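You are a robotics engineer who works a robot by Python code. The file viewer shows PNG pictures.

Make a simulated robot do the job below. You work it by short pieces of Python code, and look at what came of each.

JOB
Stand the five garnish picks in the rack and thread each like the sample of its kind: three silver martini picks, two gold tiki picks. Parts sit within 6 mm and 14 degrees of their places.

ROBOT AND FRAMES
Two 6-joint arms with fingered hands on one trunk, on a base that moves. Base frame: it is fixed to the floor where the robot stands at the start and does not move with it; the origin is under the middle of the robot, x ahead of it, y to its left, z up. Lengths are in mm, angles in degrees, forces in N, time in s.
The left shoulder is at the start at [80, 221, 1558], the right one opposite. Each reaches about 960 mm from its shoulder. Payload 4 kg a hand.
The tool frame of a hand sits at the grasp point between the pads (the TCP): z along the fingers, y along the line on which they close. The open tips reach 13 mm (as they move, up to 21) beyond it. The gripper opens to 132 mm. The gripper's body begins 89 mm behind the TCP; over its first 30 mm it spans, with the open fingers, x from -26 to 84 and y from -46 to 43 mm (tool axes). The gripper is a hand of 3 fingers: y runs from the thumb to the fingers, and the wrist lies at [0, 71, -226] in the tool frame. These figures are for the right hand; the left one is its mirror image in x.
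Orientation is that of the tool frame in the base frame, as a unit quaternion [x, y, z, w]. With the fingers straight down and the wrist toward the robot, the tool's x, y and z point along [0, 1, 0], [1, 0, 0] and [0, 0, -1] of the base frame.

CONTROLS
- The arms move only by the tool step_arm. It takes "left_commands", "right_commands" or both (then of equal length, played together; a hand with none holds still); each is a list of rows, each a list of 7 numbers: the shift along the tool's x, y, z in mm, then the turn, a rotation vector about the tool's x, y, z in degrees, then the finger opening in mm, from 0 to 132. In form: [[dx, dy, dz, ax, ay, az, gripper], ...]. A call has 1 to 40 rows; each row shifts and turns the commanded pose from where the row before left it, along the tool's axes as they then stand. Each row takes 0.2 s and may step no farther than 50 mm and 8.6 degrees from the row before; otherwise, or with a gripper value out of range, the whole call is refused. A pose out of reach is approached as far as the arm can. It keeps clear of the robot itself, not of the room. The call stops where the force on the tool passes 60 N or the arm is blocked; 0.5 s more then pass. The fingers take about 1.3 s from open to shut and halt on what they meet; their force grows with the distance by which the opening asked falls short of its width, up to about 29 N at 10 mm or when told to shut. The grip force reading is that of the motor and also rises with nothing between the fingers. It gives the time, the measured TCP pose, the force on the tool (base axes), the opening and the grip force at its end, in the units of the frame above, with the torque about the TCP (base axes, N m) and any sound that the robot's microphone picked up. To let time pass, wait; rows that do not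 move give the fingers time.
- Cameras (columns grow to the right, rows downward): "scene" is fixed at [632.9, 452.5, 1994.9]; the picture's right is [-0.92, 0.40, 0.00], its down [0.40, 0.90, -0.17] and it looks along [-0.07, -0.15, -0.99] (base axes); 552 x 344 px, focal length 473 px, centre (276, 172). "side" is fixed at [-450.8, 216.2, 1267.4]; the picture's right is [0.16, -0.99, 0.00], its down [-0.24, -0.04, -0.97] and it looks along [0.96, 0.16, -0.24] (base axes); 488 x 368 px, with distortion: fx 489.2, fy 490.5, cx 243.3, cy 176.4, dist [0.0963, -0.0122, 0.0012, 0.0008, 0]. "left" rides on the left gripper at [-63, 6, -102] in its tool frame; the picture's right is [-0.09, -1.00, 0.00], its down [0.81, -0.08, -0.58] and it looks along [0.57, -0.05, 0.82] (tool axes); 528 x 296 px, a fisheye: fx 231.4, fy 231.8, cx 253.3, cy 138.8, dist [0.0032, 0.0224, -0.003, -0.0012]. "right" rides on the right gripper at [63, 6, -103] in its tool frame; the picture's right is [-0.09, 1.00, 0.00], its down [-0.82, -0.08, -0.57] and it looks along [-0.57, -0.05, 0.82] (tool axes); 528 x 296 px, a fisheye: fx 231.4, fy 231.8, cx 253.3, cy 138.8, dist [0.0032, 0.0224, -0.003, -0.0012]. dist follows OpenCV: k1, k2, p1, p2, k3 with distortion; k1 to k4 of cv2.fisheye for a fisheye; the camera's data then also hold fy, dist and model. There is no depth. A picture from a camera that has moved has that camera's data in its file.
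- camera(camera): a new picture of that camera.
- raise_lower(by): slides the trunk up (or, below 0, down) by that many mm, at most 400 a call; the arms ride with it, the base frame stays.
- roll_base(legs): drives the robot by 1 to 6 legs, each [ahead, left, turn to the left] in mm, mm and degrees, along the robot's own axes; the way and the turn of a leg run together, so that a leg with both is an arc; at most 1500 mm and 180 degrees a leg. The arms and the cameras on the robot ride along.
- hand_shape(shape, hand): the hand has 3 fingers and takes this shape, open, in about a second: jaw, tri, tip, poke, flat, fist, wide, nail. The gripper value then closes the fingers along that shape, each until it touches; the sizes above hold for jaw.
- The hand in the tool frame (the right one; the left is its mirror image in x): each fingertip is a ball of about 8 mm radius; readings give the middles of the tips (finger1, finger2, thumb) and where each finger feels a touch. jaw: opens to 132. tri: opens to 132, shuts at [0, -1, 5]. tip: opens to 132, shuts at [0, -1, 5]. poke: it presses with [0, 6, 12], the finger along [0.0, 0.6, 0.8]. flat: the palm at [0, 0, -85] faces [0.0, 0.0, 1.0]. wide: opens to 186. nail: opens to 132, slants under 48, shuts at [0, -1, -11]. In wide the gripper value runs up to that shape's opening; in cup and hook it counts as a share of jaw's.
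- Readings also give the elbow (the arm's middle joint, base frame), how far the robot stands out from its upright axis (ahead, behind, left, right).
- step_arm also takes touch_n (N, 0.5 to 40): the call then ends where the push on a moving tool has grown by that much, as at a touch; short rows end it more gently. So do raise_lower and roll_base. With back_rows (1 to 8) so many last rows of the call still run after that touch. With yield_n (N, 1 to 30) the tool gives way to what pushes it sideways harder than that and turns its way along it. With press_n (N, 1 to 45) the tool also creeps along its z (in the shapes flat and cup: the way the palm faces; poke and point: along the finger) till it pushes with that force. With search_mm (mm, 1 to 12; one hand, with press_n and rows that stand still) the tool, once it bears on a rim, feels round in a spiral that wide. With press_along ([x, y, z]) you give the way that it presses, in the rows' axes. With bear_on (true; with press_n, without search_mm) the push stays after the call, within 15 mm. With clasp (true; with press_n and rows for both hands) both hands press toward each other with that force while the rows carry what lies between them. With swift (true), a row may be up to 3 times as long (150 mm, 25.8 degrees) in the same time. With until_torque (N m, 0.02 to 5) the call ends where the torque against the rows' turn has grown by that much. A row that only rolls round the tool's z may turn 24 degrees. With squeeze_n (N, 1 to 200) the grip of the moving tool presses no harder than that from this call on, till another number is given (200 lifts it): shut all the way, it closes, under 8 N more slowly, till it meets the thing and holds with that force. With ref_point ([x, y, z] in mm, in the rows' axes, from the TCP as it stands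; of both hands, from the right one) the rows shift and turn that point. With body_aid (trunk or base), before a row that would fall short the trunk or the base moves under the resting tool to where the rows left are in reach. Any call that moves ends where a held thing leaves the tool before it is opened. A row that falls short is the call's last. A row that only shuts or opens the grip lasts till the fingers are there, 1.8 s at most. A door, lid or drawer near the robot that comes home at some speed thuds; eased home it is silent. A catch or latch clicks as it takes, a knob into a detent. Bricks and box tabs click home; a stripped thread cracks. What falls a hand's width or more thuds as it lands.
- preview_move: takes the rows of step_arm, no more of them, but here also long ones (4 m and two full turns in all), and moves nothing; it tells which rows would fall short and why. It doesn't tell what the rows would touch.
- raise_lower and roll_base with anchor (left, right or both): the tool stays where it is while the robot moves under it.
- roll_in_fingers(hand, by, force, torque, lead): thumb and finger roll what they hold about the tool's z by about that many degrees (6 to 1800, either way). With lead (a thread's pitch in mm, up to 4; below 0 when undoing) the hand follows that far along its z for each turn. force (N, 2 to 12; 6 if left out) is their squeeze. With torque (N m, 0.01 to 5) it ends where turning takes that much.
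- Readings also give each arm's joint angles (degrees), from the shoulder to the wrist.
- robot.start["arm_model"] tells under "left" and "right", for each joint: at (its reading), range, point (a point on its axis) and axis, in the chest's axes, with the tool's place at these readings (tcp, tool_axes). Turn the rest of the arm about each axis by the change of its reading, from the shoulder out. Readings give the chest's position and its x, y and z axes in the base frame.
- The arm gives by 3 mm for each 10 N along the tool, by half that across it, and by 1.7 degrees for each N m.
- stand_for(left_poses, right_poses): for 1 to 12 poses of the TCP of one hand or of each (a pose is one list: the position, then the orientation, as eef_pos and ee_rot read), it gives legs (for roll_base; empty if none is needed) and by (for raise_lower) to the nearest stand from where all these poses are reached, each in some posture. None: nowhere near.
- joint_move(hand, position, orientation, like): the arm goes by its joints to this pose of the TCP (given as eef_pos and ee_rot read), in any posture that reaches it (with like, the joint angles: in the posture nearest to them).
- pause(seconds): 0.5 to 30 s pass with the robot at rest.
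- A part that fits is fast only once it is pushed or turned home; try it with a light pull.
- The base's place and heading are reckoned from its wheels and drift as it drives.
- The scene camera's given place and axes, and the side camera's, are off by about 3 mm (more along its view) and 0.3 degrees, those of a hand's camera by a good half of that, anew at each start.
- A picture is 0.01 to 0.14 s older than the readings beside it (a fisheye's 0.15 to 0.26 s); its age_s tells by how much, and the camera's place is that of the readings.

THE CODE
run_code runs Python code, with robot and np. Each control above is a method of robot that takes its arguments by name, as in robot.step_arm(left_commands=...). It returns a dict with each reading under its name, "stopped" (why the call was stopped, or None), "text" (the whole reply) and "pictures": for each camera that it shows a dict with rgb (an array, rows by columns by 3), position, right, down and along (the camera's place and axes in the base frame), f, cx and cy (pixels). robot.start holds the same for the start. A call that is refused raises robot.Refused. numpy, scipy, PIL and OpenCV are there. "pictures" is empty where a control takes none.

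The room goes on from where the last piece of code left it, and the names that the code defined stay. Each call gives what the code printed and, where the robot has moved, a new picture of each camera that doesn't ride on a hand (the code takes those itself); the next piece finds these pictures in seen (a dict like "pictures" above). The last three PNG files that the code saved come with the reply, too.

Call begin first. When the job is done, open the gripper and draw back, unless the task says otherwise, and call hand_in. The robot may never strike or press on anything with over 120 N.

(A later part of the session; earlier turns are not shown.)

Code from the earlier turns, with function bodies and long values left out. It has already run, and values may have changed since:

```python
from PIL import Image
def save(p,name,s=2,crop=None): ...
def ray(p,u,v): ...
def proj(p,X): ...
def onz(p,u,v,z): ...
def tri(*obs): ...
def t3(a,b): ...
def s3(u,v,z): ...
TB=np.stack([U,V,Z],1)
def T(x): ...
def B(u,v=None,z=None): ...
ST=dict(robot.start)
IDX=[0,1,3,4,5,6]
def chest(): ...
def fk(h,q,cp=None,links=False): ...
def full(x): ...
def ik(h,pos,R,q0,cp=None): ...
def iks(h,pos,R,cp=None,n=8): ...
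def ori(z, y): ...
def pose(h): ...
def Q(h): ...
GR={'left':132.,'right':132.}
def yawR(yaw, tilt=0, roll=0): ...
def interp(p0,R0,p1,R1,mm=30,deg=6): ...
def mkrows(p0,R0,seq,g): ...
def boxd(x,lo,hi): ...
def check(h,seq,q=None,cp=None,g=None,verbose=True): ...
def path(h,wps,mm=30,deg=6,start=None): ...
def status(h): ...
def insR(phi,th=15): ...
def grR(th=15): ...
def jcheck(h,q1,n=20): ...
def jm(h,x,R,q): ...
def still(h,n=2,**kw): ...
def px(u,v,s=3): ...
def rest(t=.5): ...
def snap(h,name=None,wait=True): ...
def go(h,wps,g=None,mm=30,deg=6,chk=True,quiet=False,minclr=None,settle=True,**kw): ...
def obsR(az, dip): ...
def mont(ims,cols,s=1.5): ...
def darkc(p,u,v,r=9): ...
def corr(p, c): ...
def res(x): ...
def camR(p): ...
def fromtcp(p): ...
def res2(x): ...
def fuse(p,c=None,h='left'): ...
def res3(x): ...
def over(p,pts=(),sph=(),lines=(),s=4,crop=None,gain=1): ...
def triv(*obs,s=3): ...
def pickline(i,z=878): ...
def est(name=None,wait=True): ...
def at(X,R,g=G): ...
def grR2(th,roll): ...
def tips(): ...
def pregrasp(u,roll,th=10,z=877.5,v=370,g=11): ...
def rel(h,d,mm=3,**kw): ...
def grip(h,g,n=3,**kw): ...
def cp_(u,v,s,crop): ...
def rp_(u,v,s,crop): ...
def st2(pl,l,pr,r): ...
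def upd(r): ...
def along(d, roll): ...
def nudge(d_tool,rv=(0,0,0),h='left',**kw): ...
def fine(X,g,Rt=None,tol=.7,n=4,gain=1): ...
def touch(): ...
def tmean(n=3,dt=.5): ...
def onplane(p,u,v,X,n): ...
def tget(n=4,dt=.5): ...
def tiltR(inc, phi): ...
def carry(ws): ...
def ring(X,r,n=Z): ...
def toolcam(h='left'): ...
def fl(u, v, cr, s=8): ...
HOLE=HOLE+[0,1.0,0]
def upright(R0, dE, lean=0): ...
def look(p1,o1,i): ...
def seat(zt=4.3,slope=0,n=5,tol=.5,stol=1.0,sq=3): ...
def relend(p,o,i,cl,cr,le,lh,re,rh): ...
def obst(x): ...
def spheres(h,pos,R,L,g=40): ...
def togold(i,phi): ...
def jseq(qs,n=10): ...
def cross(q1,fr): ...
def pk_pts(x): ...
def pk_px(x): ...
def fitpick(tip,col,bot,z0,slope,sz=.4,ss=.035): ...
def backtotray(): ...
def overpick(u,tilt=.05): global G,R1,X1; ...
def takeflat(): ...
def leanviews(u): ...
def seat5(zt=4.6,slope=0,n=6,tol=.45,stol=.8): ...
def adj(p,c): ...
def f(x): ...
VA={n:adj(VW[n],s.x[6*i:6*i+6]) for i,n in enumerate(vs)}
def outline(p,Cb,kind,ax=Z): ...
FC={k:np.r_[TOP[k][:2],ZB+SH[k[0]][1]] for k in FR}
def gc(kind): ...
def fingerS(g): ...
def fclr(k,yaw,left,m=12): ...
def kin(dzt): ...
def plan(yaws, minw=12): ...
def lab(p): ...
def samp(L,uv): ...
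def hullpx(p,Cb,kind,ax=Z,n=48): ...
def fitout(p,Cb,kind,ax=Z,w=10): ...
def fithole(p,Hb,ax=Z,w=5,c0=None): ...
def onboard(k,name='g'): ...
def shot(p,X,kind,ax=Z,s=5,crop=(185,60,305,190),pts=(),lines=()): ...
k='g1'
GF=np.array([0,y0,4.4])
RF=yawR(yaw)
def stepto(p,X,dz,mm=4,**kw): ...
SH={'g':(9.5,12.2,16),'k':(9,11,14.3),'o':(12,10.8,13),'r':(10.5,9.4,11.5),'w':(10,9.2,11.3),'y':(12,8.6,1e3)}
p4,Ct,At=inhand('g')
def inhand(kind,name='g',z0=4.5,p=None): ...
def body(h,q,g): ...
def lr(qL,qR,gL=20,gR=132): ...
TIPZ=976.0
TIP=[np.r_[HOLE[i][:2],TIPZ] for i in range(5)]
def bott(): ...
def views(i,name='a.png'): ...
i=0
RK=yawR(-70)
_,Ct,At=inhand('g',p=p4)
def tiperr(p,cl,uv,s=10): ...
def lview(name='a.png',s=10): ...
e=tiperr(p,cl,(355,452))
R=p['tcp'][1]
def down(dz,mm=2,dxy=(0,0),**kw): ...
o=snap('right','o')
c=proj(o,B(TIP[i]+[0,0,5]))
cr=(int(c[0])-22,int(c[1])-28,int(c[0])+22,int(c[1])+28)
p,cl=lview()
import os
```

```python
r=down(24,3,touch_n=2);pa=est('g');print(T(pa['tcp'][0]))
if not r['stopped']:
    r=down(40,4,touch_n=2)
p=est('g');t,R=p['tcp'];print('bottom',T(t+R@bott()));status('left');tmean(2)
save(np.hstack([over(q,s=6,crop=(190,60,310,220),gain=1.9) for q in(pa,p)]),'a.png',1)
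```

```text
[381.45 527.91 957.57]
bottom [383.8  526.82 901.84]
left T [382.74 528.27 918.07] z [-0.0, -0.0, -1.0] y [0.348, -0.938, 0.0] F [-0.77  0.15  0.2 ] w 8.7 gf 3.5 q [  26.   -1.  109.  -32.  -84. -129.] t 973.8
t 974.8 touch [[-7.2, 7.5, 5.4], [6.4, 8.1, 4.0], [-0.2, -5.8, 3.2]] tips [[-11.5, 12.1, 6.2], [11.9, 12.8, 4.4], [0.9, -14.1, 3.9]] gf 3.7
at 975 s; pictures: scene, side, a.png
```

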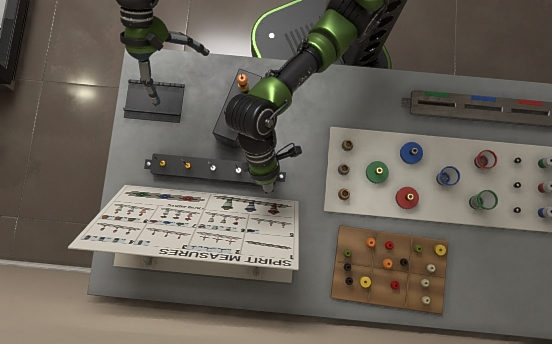

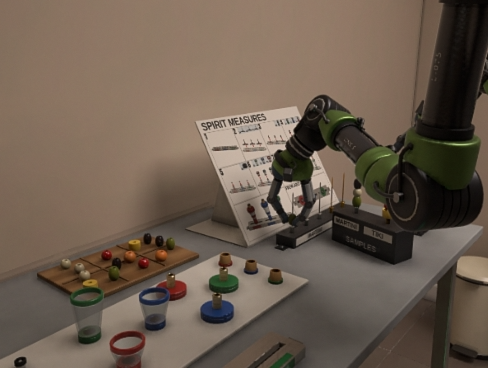

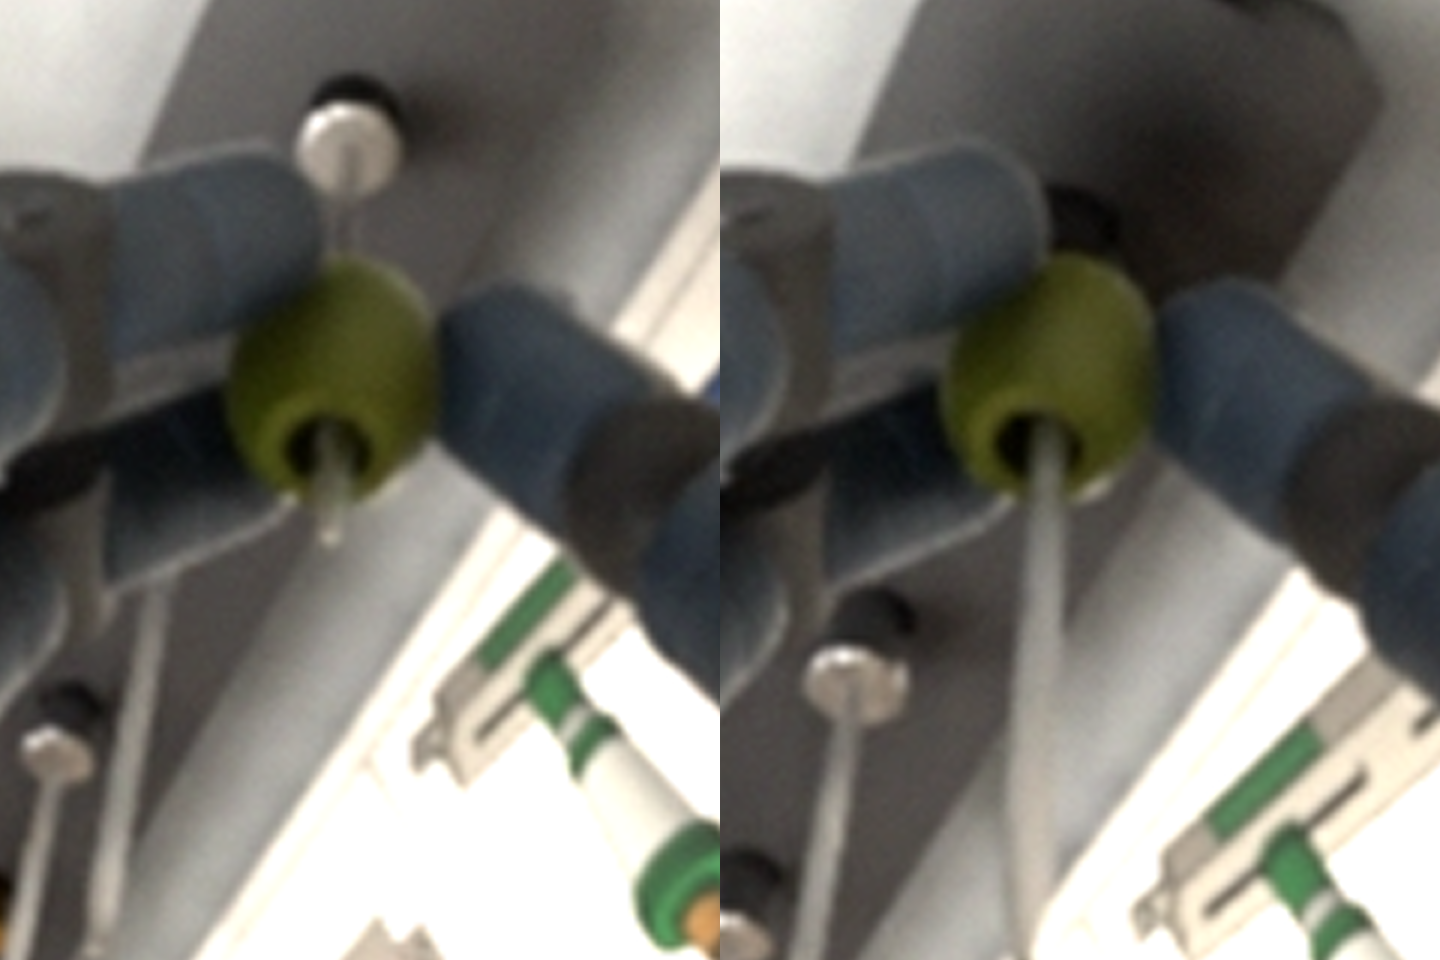

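```python
r=down(5,1,touch_n=1.5);p=est('g');t,R=p['tcp'];print('bottom',T(t+R@bott()),T(ST['left_wrist_force']))
grip('left',24,3);rest();pa=est('g')
rel('left',(0,0,30),mm=6);t=T(pose('left')[0]);go('left',[((t[0],t[1],1025),None)],mm=15,chk=False)
pb=est('g');o=snap('right','o')
save(np.hstack([over(q,s=5,crop=(190,40,310,200),gain=1.9) for q in(pa,pb)]+[over(o,s=8,crop=(190,80,290,180),gain=1.5)[::-1,::-1]]),'a.png',1)
```

```text
STOPPED stopped in row 5 (left hand): the force on the tool changed by as much as was asked; the commanded pose now lies on the row's line, as far along as the tool got
bottom [383.92 526.88 898.13] [ 0.99 -0.14  1.3 ]
left T [ 381.6   526.48 1023.7 ] z [0.0, 0.0, -1.0] y [0.347, -0.938, 0.0] F [ 0.25 -0.66 -0.3 ] w 22.7 gf 0.0 q [  26.    5.  122.  -32.  -99. -138.] t 983.8
at 985 s; pictures: scene, side, a.png
```

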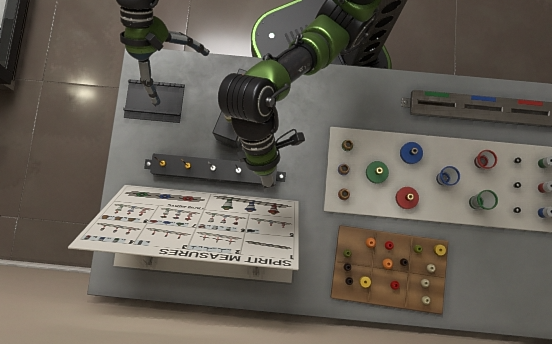

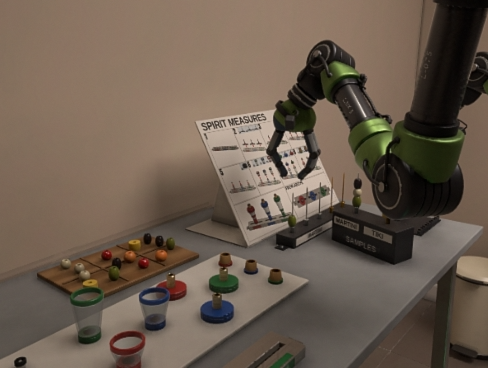

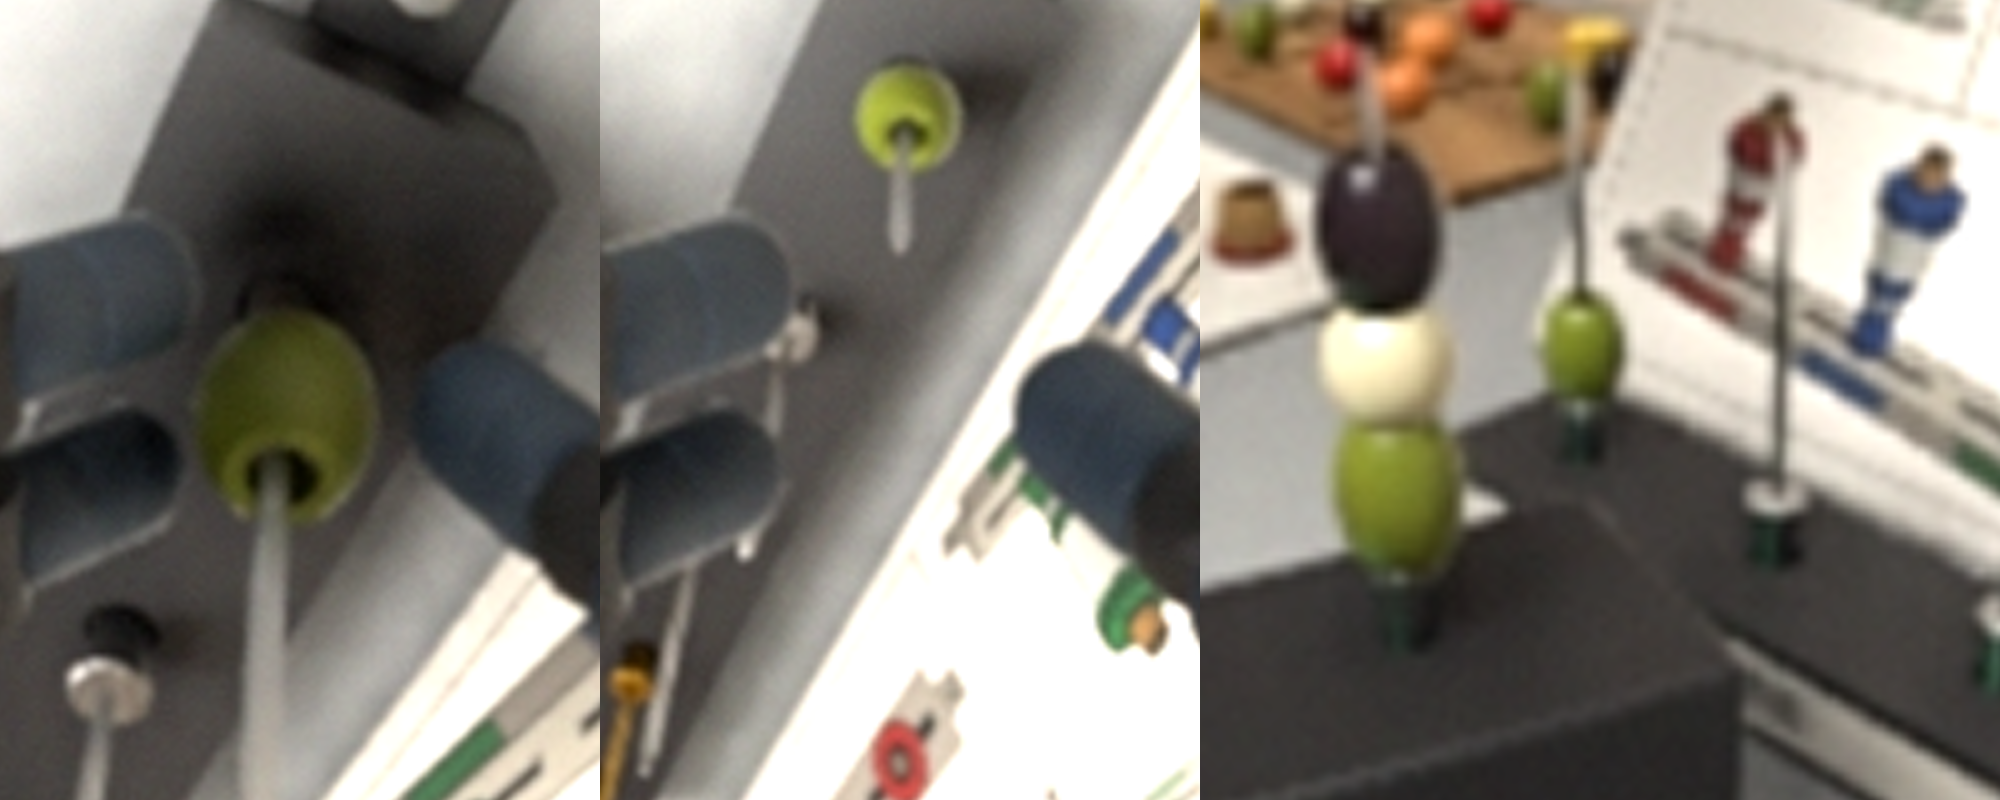

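```python
LEFT=set(FC)-{'g1'};STACK=[['g'],[],[],[],[]]
def onb():
    x=ST.get('left_touch')
    return x is not None and any(y is not None and y[2]>10.5 for y in x)
def hoverfruit(kk,yaw,m=11):
    global k,GF,RF
    k=kk;g0,y0=gc(k[0]);GF=np.array([0,y0+.2,max(4.6,16.8-SH[k[0]][1])]);RF=yawR(yaw)
    t=T(pose('left')[0]);ws=[]
    if t[0]>300: ws=[((300,550,1025),yawR(-60)),((min(FC[k][0],150),630,1000),yawR(np.clip(yaw,-50,-30)))]
    ws+=[(at(FC[k]+[0,0,65],RF,GF),RF)]
    go('left',ws,g=g0+m,minclr=8,mm=30,deg=5,quiet=True)
    go('left',[(at(FC[k]+[0,0,32],RF,GF),RF)],minclr=8,mm=10,quiet=True)
    p,X=onboard(k);return p,X
def grasp(p,X):
    global Ct,At
    ims=[shot(p,X,k[0],s=4)]
    r=stepto(p,X,13,touch_n=2.5);p,X=onboard(k);assert not r['stopped']
    r=stepto(p,X,3,mm=3,touch_n=2.5);p,X=onboard(k)
    if not r['stopped']: r=stepto(p,X,0,mm=1,touch_n=1.8);rest()
    for j in range(3):
        if onb(): print('on board',ST['left_touch']);nudge((0,0,-1.1));rest()
    p,X=onboard(k);ims.append(shot(p,X,k[0],s=4));t,R=p['tcp'];e=R.T@(X-t)-GF
    if np.abs(e[:2]).max()>2.2 or e[2]>3 or ST.get('left_touch') is not None:
        touch();save(np.hstack(ims),'a.png',1);raise RuntimeError('not placed')
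    return close(ims)
def close(ims):
    global Ct,At
    grip('left',gc(k[0])[0]+1,2,squeeze_n=3);grip('left',0,1,squeeze_n=3);rest();grip('left',0,2,squeeze_n=5);a=tget(3)
    print('w',ST['left_gripper_width'],None if a is None else a.round(1).tolist())
    if a is None or a[:,2].max()>9: save(np.hstack(ims+[over(est('g'),s=4,crop=(185,60,305,190),gain=1.7)]),'a.png',1);raise RuntimeError('grip')
    rel('left',(0,0,8),mm=2);a=tget(3);print(None if a is None else a.round(1).tolist())
    if a is None: raise RuntimeError('lost')
    rel('left',(0,0,32),mm=6);a=tget(3);print(None if a is None else a.round(1).tolist())
    p,Ct,At=inhand(k[0],z0=GF[2]);t,R=p['tcp'];ims.append(shot(p,t+R@Ct,k[0],R@At,s=4));LEFT.discard(k)
    save(np.hstack(ims),'b.png',1)
    if a is None: raise RuntimeError('lost')
def torack(ii,h=None):
    global i,RK
    i=ii;RK=yawR(-70 if i<3 else -88);t=T(pose('left')[0]);h=(19 if k[0]!='y' else 28) if h is None else h
    y=np.degrees(np.arctan2(*(TB.T@pose('left')[1][:,1])[[1,0]]))
    ws=[((t[0],t[1],975),None),((min(max(t[0],90),170),630,1010),yawR(np.clip(y,-50,-30))),((290,555,1030),yawR(-58)),(at(TIP[i]+[0,0,h+18],RK,bott()),RK)]
    go('left',ws,minclr=8,mm=25,deg=4,quiet=True)
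    go('left',[(at(TIP[i]+[0,0,h],RK,bott()),RK)],mm=5,quiet=True);tmean(2)
    return lview()
p,X=hoverfruit('g2',-20);grasp(p,X);p,cl=torack(1)
```

```text
g2 outline [-1.9  1.9  0. ] hole [-1.6  1.   0. ] in tool [ 0.7 -1.5 39.6]
g2 outline [-0.9  1.7  0. ] hole [-1.3  0.9  0. ] in tool [-0.3  2.9 17. ]
g2 outline [-1.5  1.6  0. ] hole [-1.8  0.7  0. ] in tool [-0.1  1.9  6.1]
g2 outline [-1.4  1.1  0. ] hole [-2.   0.2  0. ] in tool [-0.1  2.5  5.1]
w 8.5 [[-7.0, 8.1, 4.0], [7.3, 8.0, 3.9], [-0.0, -6.9, 2.4]]
[[-6.7, 8.0, 4.2], [6.9, 8.1, 4.0], [-0.2, -7.2, 2.8]]
[[-7.3, 8.0, 4.2], [7.0, 8.4, 5.3], [0.1, -7.1, 3.8]]
centre [0.  2.3 5. ] tilt x,y [-2.8  2.6]
t 1017.6 touch [[-7.5, 8.3, 4.0], [7.0, 8.0, 4.2], [0.0, -7.0, 2.7]] tips [[-12.2, 12.5, 5.4], [12.4, 11.7, 5.3], [-0.1, -12.7, 4.6]] gf 4.9
bottom-tip (model) [ 0.7  0.2 20. ]
at 1018 s; pictures: scene, side, b.png, a.png
```

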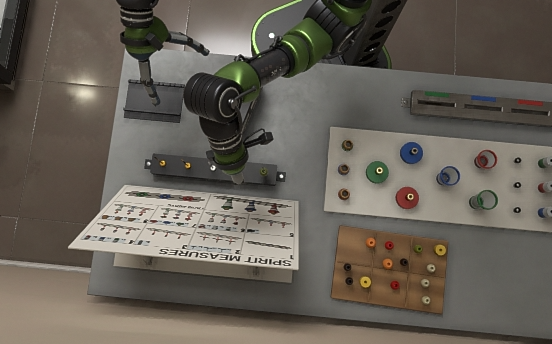

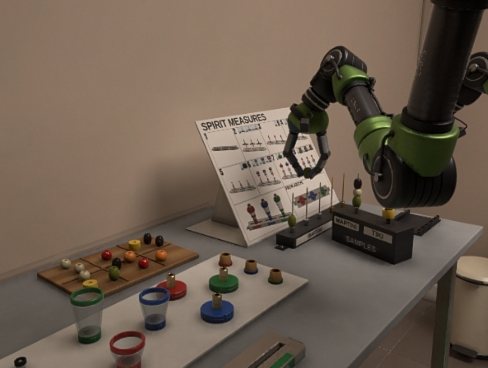

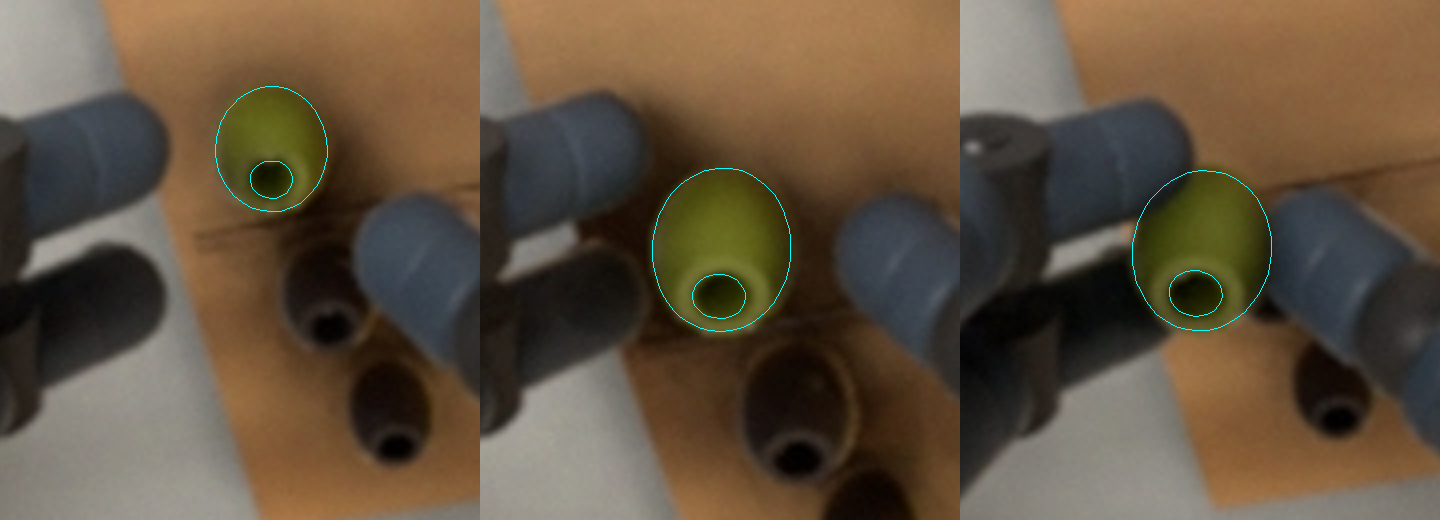

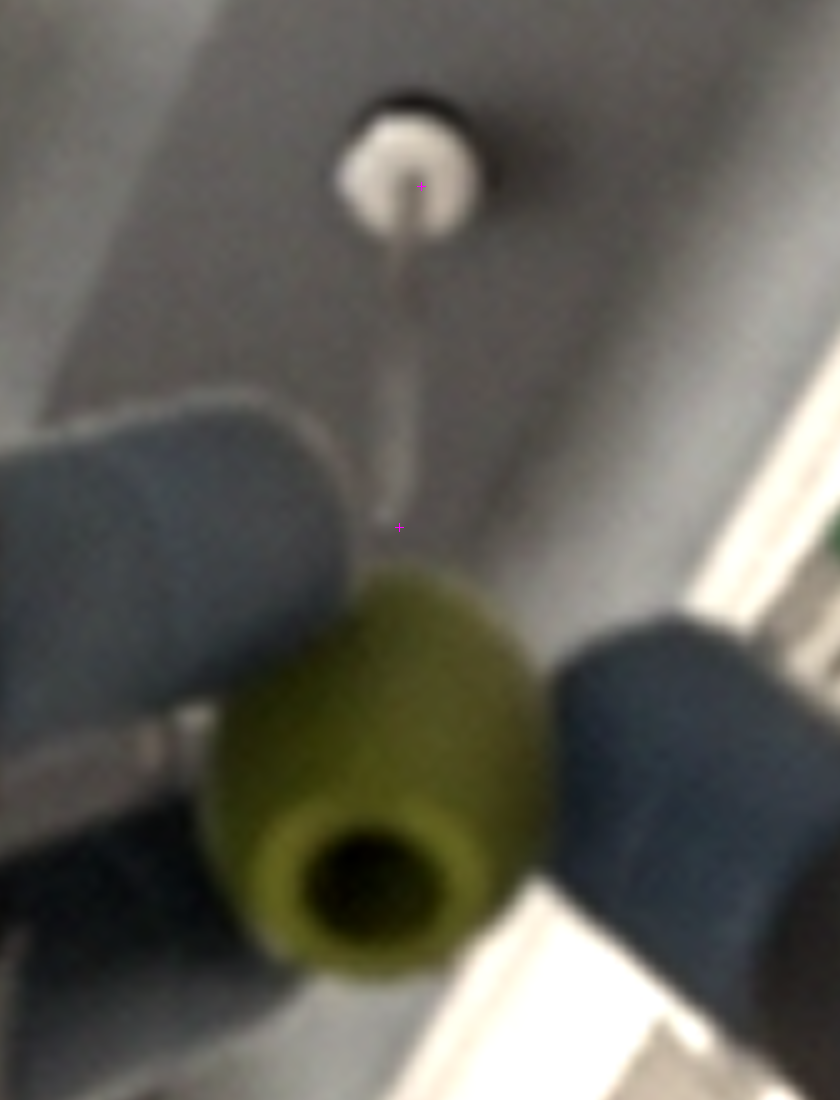

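```python
def seatz(): return 897.8+sum(2*SH[c][1] for c in STACK[i])
def bz():
    t,R=pose('left');return (t+R@bott())[2]
def thread(p,cl,uv,s=10):
    e=tiperr(p,cl,uv,s);R=p['tcp'][1];d=R.T@np.r_[e[:2],0];h=-e[2]
    r=down(h-4,3,d[:2],touch_n=2);pa=est('g');t,R=pa['tcp'];Bt=t+R@bott()
    ims=[over(pa,s=6,crop=(205,50,295,200),gain=1.9,pts=[np.r_[Bt[:2],TIPZ],np.r_[Bt[:2],seatz()]])]
    if not r['stopped']: r=down(14,1.5,touch_n=1.5)
    if not r['stopped']:
        r=down(2*SH[k[0]][1]-2,3,touch_n=2);ims.append(over(est('g'),s=6,crop=(205,50,295,200),gain=1.9))
    if not r['stopped']:
        r=down(bz()-seatz()-4,4,touch_n=2)
        if not r['stopped']: r=down(6,1,touch_n=1.5)
    p=est('g');print('bottom',round(bz(),1),'seat',seatz(),'F',T(ST['left_wrist_force']),ST.get('left_touch'))
    ims.append(over(p,s=6,crop=(205,50,295,200),gain=1.9));save(np.hstack(ims),'a.png',1)
def release():
    assert abs(bz()-seatz())<5
    grip('left',gc(k[0])[0]+9,3);rest();STACK[i].append(k[0])
    rel('left',(0,0,24),mm=6);t=T(pose('left')[0]);go('left',[((t[0],t[1],1025),None)],mm=15,chk=False,quiet=True)
    o=snap('right','o');save(over(o,s=5,crop=(80,60,300,190),gain=1.4)[::-1,::-1],'c.png',1);print(STACK)
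thread(p,cl,(388,530))
```

```text
tip-model [ 1.2 -0.4  0. ] tip-bottom [  0.5  -0.6 -20. ]
STOPPED stopped in row 6 (left hand): the force on the tool changed by as much as was asked; the commanded pose now lies on the row's line, as far along as the tool got
bottom 896.6 seat 897.8 F [-0.18 -0.1   2.3 ] [[-6.7, 8.0, 4.6], [7.0, 6.7, 3.5], [0.8, -7.4, 3.6]]
at 1031 s; pictures: scene, side, a.png
```

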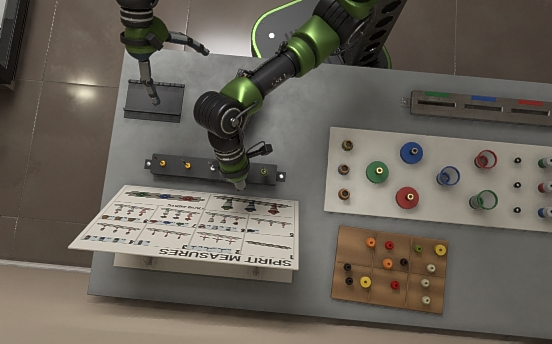

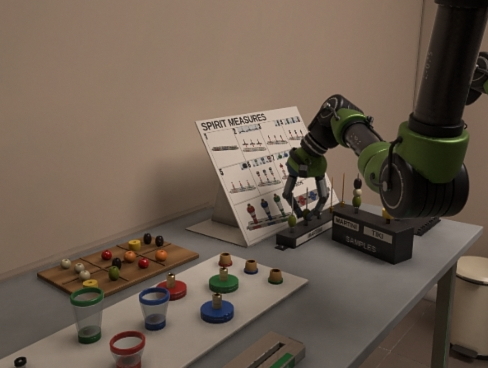

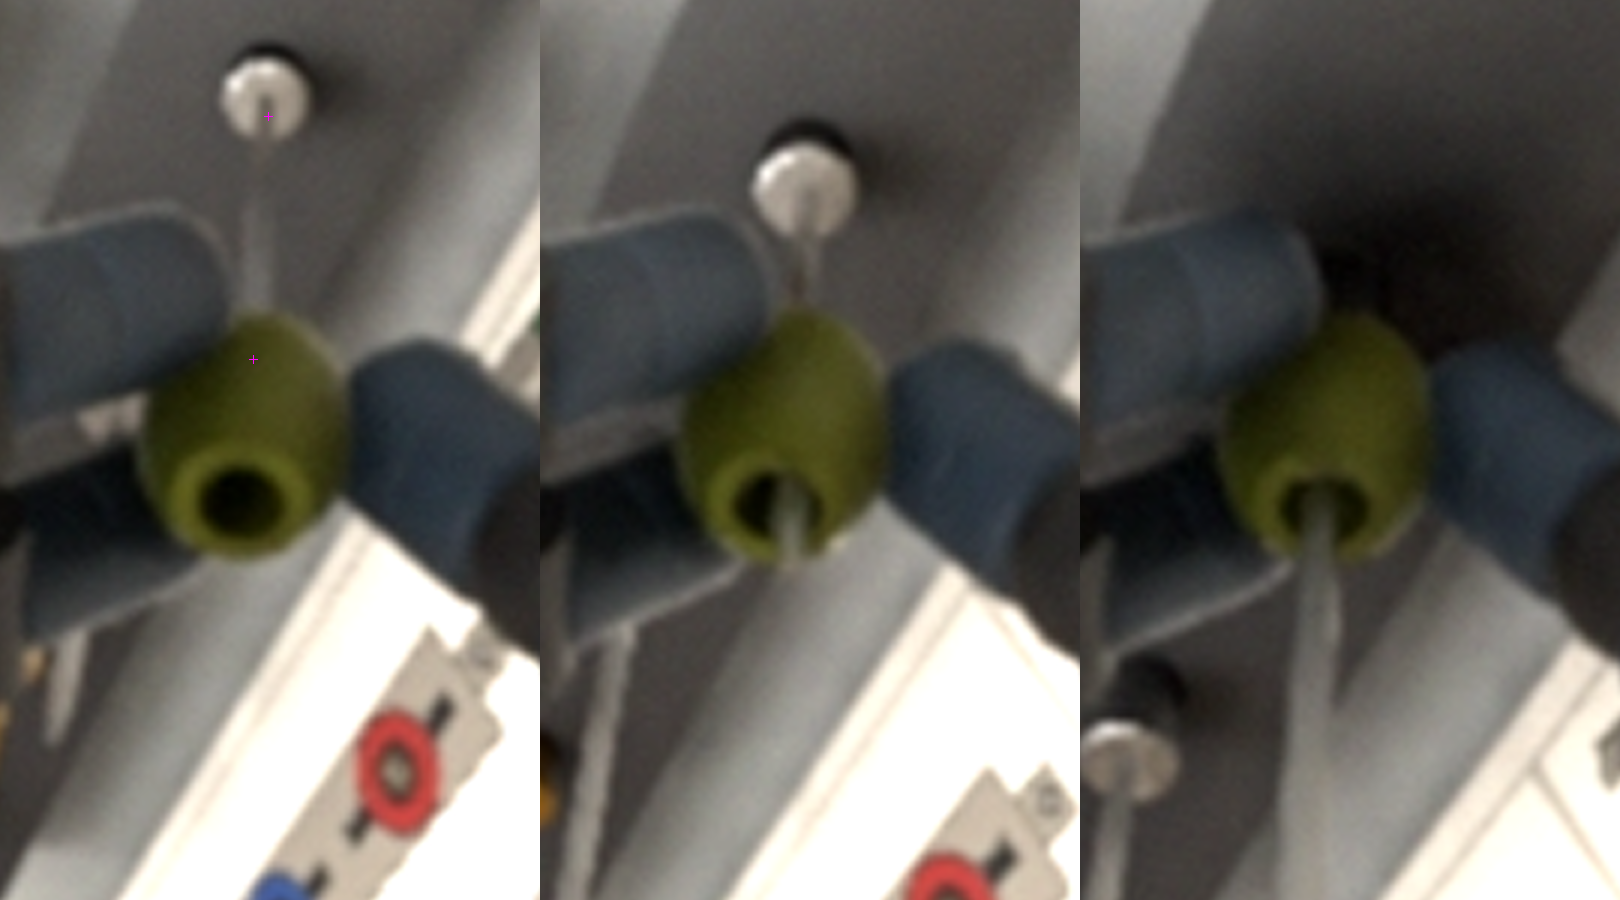

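```python
def drift(p,pa):
    zc=seatz()-(SH[STACK[i][-1]][1]*.5 if STACK[i] else 0);rr=(SH[STACK[i][-1]][0]+2.5) if STACK[i] else 9
    g=np.arange(-rr,rr+.1,.5);xy=np.stack(np.meshgrid(g,g),-1).reshape(-1,2);xy=xy[np.linalg.norm(xy,axis=1)<rr]
    P=B(np.r_[HOLE[i][:2],zc])+np.c_[xy,0*xy[:,0]];t,R=pa['tcp']
    top=hullpx(pa,t+R@Ct,k[0],R@At)[0][:,1].min()
    uv=proj(pa,P);P=P[(uv[:,1]<top-4)&((uv[:,1]<82)|(uv[:,0]>247))]
    a=samp(lab(p),proj(p,P));a-=a.mean(0);L=lab(pa);best=(-9,None)
    for dx in np.arange(-4,4.1,.25):
        for dy in np.arange(-4,4.1,.25):
            b=samp(L,proj(pa,P+[dx,dy,0]));b-=b.mean(0);c=(a*b).sum()/np.sqrt((a*a).sum()*(b*b).sum())
            if c>best[0]: best=(c,np.array([dx,dy,0]))
    return best+(len(P),)
def thread(p,cl,uv,s=10):
    e=tiperr(p,cl,uv,s);t,R=p['tcp'];Xt=t+R@bott()+e;d=R.T@np.r_[e[:2],0];h=-e[2]
    r=down(h-6,3,d[:2],touch_n=2)
    for j in range(3):
        pa=est('g');t,R=pa['tcp'];Bt=t+R@bott();c,dl,n=drift(p,pa);d=R.T@np.r_[(Xt+dl*(c>.8)-Bt)[:2],0];print('corr %.2f n %d'%(c,n),'left over',d.round(1),'h %.1f'%(Bt[2]-TIPZ))
        if np.linalg.norm(d)<1.0 or j==2 or r['stopped']: break
        r=down(1 if Bt[2]-TIPZ>3.5 else 0.01,3,d[:2]*.85,touch_n=2)
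    ims=[over(pa,s=6,crop=(205,50,295,200),gain=1.9,pts=[np.r_[Bt[:2],TIPZ],np.r_[Bt[:2],seatz()]])]
    if not r['stopped']: r=down(Bt[2]-TIPZ+10,1.5,d[:2]*.5,touch_n=1.5)
    if not r['stopped']:
        r=down(2*SH[k[0]][1]-2,3,touch_n=2);ims.append(over(est('g'),s=6,crop=(205,50,295,200),gain=1.9))
    if not r['stopped']:
        if bz()-seatz()>5: r=down(bz()-seatz()-4,4,touch_n=2)
        if not r['stopped']: r=down(6,1,touch_n=1.5)
    p=est('g');print('bottom',round(bz(),1),'seat',seatz(),'F',T(ST['left_wrist_force']),ST.get('left_touch'))
    ims.append(over(p,s=6,crop=(205,50,295,200),gain=1.9));save(np.hstack(ims),'a.png',.8)
release()
p,X=hoverfruit('w2',-20);grasp(p,X)
```

```text
[['g'], ['g'], [], [], []]
w2 outline [-3.   1.2  0. ] hole [-2.9  0.7  0. ] in tool [-1.2  0.3 38.9]
w2 outline [-2.2  1.   0. ] hole [-2.2  0.4  0. ] in tool [ 0.3  2.6 21.8]
w2 outline [-2.7  0.7  0. ] hole [-2.7 -0.   0. ] in tool [-0.7  1.4 10.5]
STOPPED stopped in row 4 (left hand): the force on the tool changed by as much as was asked; the commanded pose now lies on the row's line, as far along as the tool got
on board [[-14.4, 19.2, 15.5], None, None]
w2 outline [-2.1  0.4  0. ] hole [-1.9 -0.3  0. ] in tool [ 0.3  2.5 10.8]
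t 1053.0 w 25.3 gf 0.0 tips [[-12.5, 22.1, 5.5], [12.9, 21.4, 4.8], [0.4, -21.9, 4.0]] touch None
Traceback (most recent call last):
  File "code145", line 30, in <module>
    p,X=hoverfruit('w2',-20);grasp(p,X)
                             ~~~~~^^^^^
  File "code143", line 24, in grasp
    touch();save(np.hstack(ims),'a.png',1);raise RuntimeError('not placed')
                                           ^^^^^^^^^^^^^^^^^^^^^^^^^^^^^^^^
RuntimeError: not placed
at 1053 s; pictures: scene, side, c.png, a.png
```

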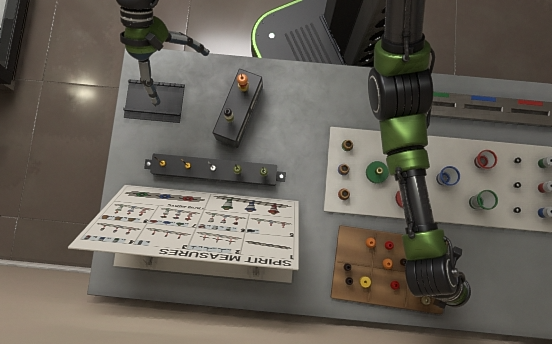

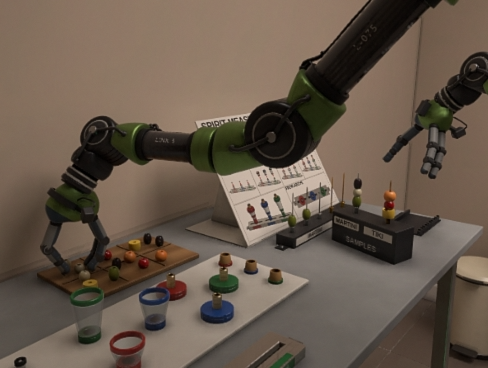

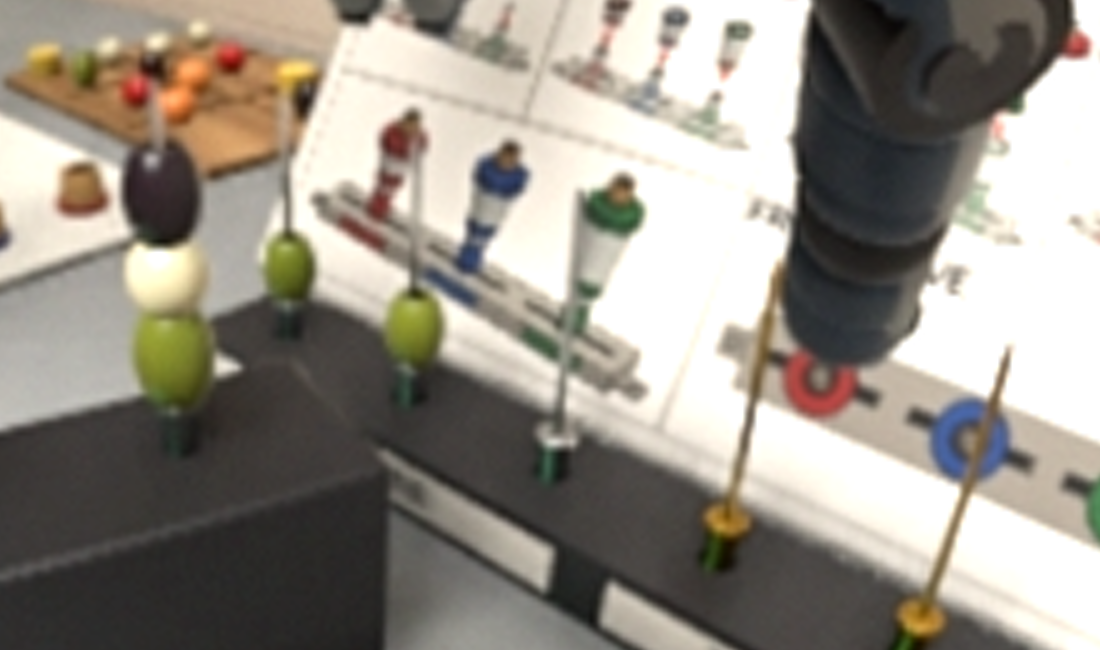

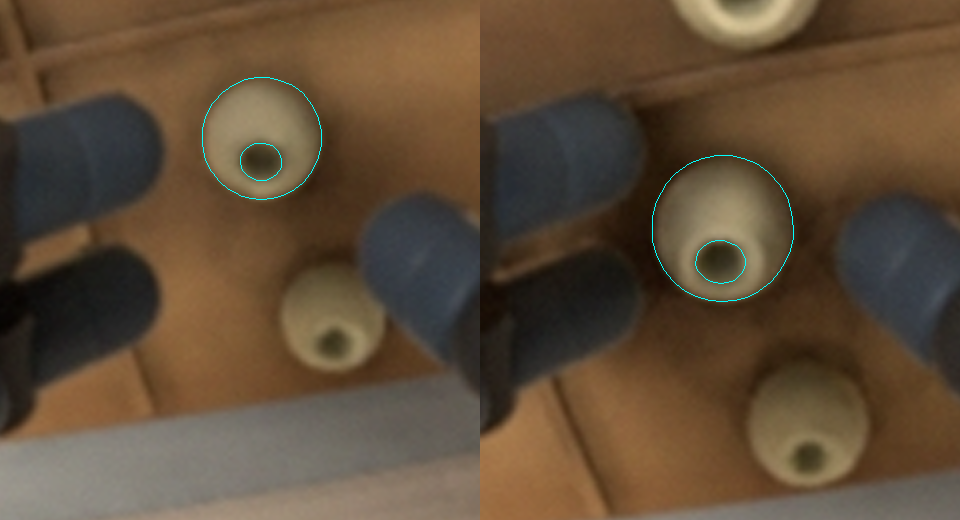

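```python
rel('left',(0,0,30),mm=6)
RG={}
for nme,obs in dict(v1=[('b2',650,272),('b2',908,570),('b4',380,124),('b4',706,468),('b3',468,370),('b3',722,600)],v2=[('b2',888,105),('b2',1060,402),('b4',915,345),('b4',655,5),('b3',625,238),('b3',876,522)],u=[('b2',690,500),('b2',1220,190),('b4',975,3),('b5',630,254),('b3',955,276),('b5',950,28)]).items():
    P=np.array([T(onz(VA[n],*px(a,b),870)) for n,a,b in obs]);print(nme,P[:,:2].round(1).tolist())
    c=P.mean(0);d=np.linalg.svd(P-c)[2][0];s=(P-c)@d;RG[nme]=(c+d*s.min(),c+d*s.max())
print(RG)
L=[[B(a+(b-a)*t) for t in np.linspace(0,1,20)] for a,b in RG.values()]
save(np.vstack([over(VA[n],lines=L,s=4,crop=(120,0,440,220),gain=1.5) for n in('b2',)]),'a.png',1)
p=est('g');save(over(p,s=4,crop=(120,0,400,220),gain=1.7),'b.png',1)
```

```text
v1 [[106.7, 639.8], [116.4, 799.3], [107.0, 640.3], [117.2, 799.8], [106.8, 640.4], [117.9, 800.3]]
v2 [[22.3, 644.0], [29.1, 763.8], [31.1, 804.8], [24.6, 675.6], [22.7, 645.1], [32.0, 804.8]]
u [[158.4, 713.8], [-55.5, 727.1], [-42.7, 727.4], [193.6, 714.6], [-54.9, 727.3], [88.0, 719.5]]
{'v1': (array([117.18, 800.38, 870.  ]), array([106.79, 639.84, 870.  ])), 'v2': (array([ 31.54, 804.85, 870.  ]), array([ 22.56, 643.94, 870.  ])), 'u': (array([193.57, 713.39, 870.  ]), array([-55.51, 727.48, 870.  ]))}
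at 1055 s; pictures: scene, side, a.png, b.png
```

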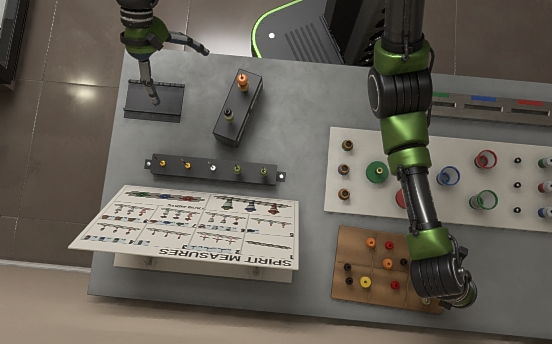

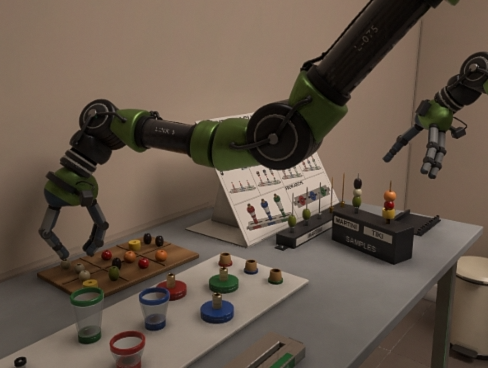

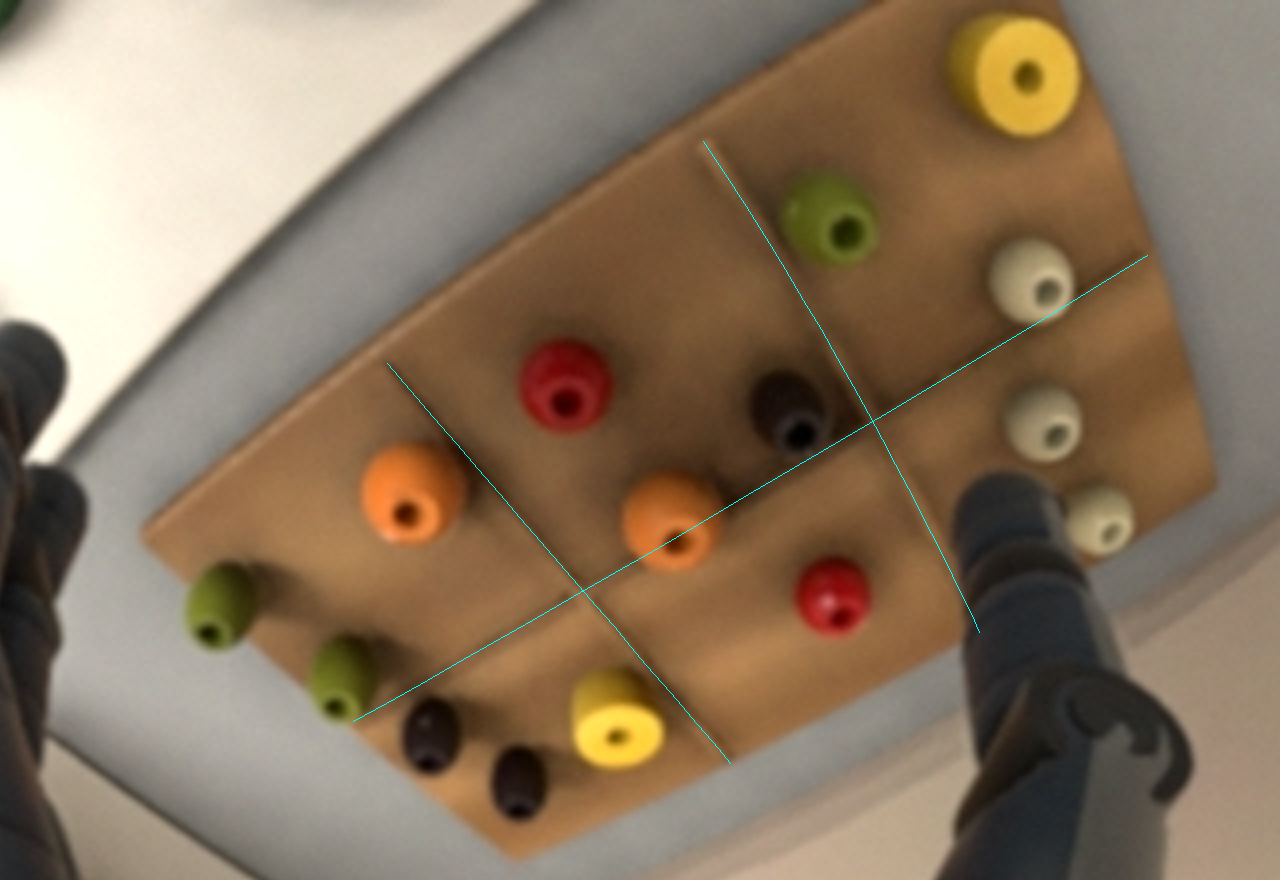

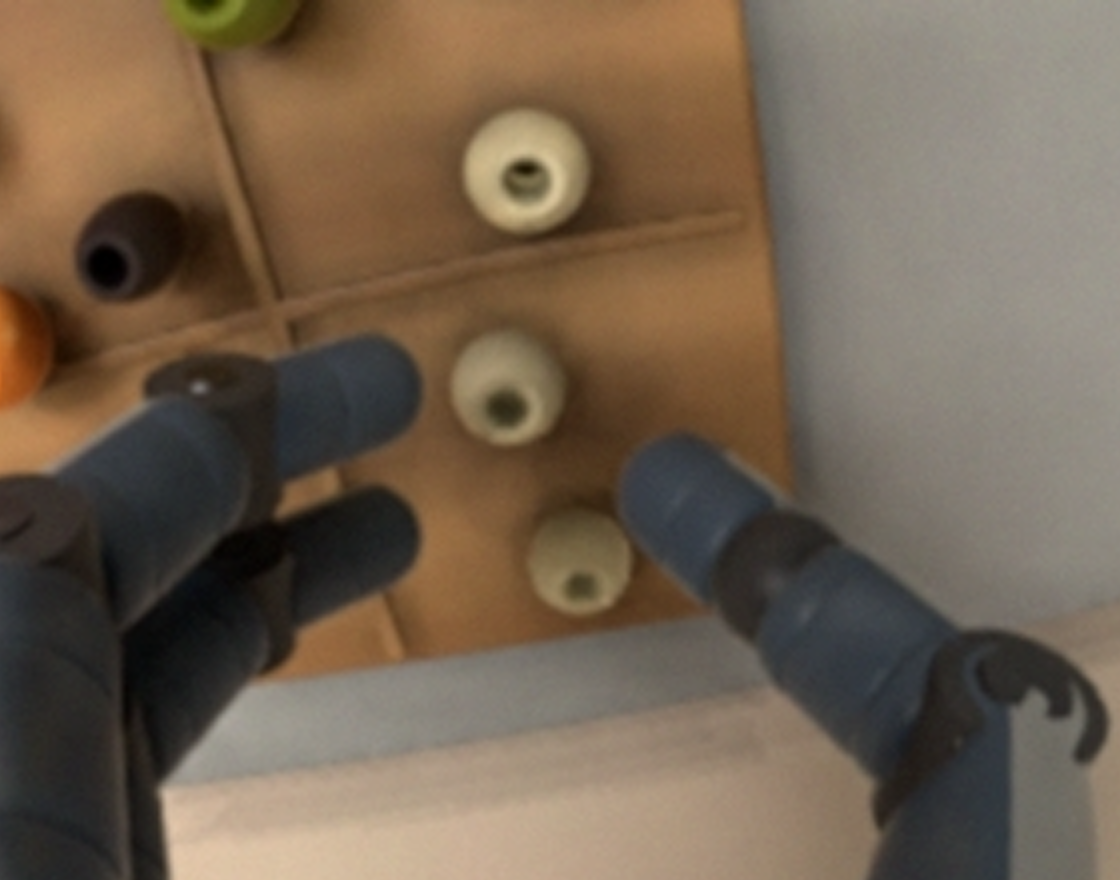

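```python
def rclr(k,yaw,m=9):
    g,y0=gc(k[0]);R=TB.T@yawR(yaw);t=FC[k]-R@np.array([0,y0,4.6]);P=[]
    for x in(-12,12): P+=[[x+dx,y,0] for dx in(-4,0,4) for y in np.linspace((g-5)/2+7.5-2,(g+m)/2+7.5+5,8)]
    P+=[[dx,-y,0] for dx in(-4,0,4) for y in np.linspace((g-5)/2+8.5-1,(g+m)/2+8.5+7,8)]
    P=(t+np.array(P)@R.T)[:,:2];best=99
    for a,b in RG.values():
        a=a[:2];d=b[:2]-a;s=np.clip((P-a)@d/(d@d),0,1);best=min(best,np.linalg.norm(P-a-s[:,None]*d,axis=1).min()-1.5)
    return best
YS=list(range(-230,51,10))
def kin1(k,yaw,dzt=0):
    j6=-130+(yaw+45)*.9 if yaw>=-85 else 138+(yaw+120)*.9
    q0=full([65,20,70,-28 if yaw>=-85 else 28,-65,j6])
    e,best,q=check('left',[(B(FC[k]+[0,0,dz]),yawR(yaw)) for dz in(45,4)],q=q0,cp=chest()[0]+[0,0,dzt],g=30,verbose=False)
    q=q[IDX];ok=e<.5 and abs(q[5])<169 and q[2]>20 and q[4]>-112
    return min(best['wall'],best['sign'],best['mat']+8) if ok else -99
ks=sorted(LEFT);KIN={(j,y):kin1(j,y) for j in ks for y in YS};RC={(j,y):rclr(j,y) for j in ks for y in YS}
for j in ks: print(j,' '.join('%d:r%d/n%d/k%d'%(y,RC[j,y],fclr(j,y,LEFT,9),KIN[j,y]) for y in YS if KIN[j,y]>5 and (RC[j,y]>0 or j[0] in 'gk')))
```

```text
g3 -180:r0/n1/k42 -170:r-1/n0/k34 -160:r-1/n-1/k27 -150:r-1/n0/k20 -140:r-1/n-1/k14 -130:r-1/n-2/k11 -120:r-1/n0/k15 -110:r-1/n3/k13 -100:r-1/n8/k12 -90:r-1/n13/k17 -60:r-1/n4/k21 -50:r-1/n3/k16 -40:r-1/n4/k14 -30:r-1/n7/k14 -20:r-1/n5/k17 -10:r-1/n1/k23 0:r-1/n0/k31 10:r-1/n0/k33 20:r-1/n-3/k32 30:r-1/n-3/k29 40:r-1/n-1/k22
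k1 -210:r-1/n-5/k32 -200:r-1/n-2/k34 -190:r-1/n-1/k32 -180:r0/n1/k32 -170:r-1/n5/k34 -160:r-1/n9/k38 -150:r-1/n14/k44 -140:r0/n11/k51 -130:r-1/n7/k60 -120:r-1/n3/k64 -110:r-1/n-1/k60 -100:r-1/n-5/k58 -70:r-1/n-10/k58 -60:r-1/n-7/k46 -50:r-1/n-2/k34 -40:r0/n0/k22 -30:r-1/n0/k12 30:r-1/n2/k5
k2 -160:r16/n-10/k7 -150:r14/n-10/k13 -140:r12/n-8/k20 -130:r12/n-4/k29 -120:r12/n-8/k33 -110:r14/n-10/k29 -100:r16/n-11/k27 -70:r13/n-7/k29 -60:r12/n-10/k33 -50:r12/n-11/k30 -40:r13/n-9/k20 -30:r15/n-5/k12 -20:r17/n-4/k7 20:r21/n-6/k8
k3 -190:r-1/n-4/k56 -180:r-1/n-8/k56 -170:r-1/n-9/k58 -160:r0/n-8/k62 -150:r-1/n-6/k57 -140:r-1/n-3/k55 -130:r-1/n-2/k56 -120:r-1/n-5/k57 -110:r-1/n-6/k55 -100:r-1/n-3/k57 -90:r-1/n1/k61 -60:r-1/n0/k46 -50:r-1/n0/k41 -40:r-1/n-3/k39 -30:r-1/n-6/k41 -20:r-1/n-9/k46 -10:r-1/n-10/k53 0:r-1/n-8/k63 10:r-1/n-4/k73 20:r-1/n-7/k66 30:r-1/n-10/k55 40:r-1/n-9/k45
o1 -20:r0/n0/k45 -10:r1/n-3/k50 0:r2/n-4/k54 10:r1/n-2/k55
o2 -120:r0/n-5/k70 -110:r1/n-6/k69 -100:r3/n-4/k70 -90:r3/n-2/k71 -70:r0/n-6/k69 30:r0/n-4/k48
r1 -160:r0/n0/k46 -150:r2/n3/k41 -140:r5/n9/k38 -130:r9/n5/k35 -120:r13/n0/k33 -110:r17/n-4/k33 -100:r15/n-7/k33 -90:r12/n-8/k34 -60:r3/n0/k33 -50:r2/n-2/k35 -40:r1/n-3/k38 -30:r1/n-6/k41 -20:r2/n-8/k46 -10:r4/n-6/k51 0:r5/n-4/k55 10:r3/n-7/k59 20:r2/n-8/k58 30:r1/n-5/k55
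r2 -170:r2/n12/k5 -160:r1/n14/k9 -150:r0/n8/k14 -140:r0/n4/k21 -130:r2/n1/k30 -120:r3/n2/k34 -110:r5/n2/k30 -100:r6/n-1/k28 -90:r7/n-4/k27 -60:r3/n-3/k34 -50:r4/n-4/k39 -40:r2/n-3/k45 -30:r0/n0/k50
w1 -170:r1/n5/k50 -20:r2/n0/k30 -10:r0/n3/k28
w2 0:r2/n15/k48 10:r4/n11/k36 20:r2/n8/k24
w3 -120:r24/n-5/k7 -60:r15/n-8/k7 -50:r14/n-6/k12 -40:r13/n-3/k18 -30:r13/n0/k23 -20:r14/n4/k22 -10:r16/n7/k21
y1 -10:r0/n-11/k40 0:r0/n-6/k39
y2 -180:r30/n-4/k39 -170:r30/n-3/k32 -160:r31/n0/k24 -150:r33/n6/k17 -140:r33/n4/k11 -130:r30/n0/k7 -50:r32/n10/k7 -40:r32/n4/k10 -30:r32/n-1/k10 -20:r33/n-5/k10 -10:r35/n-5/k10 0:r36/n-1/k10 10:r33/n-3/k10 20:r32/n-5/k11 30:r30/n-3/k15 40:r29/n-4/k20 50:r28/n-5/k13
at 1055 s; pictures: none, as the robot has not moved
```

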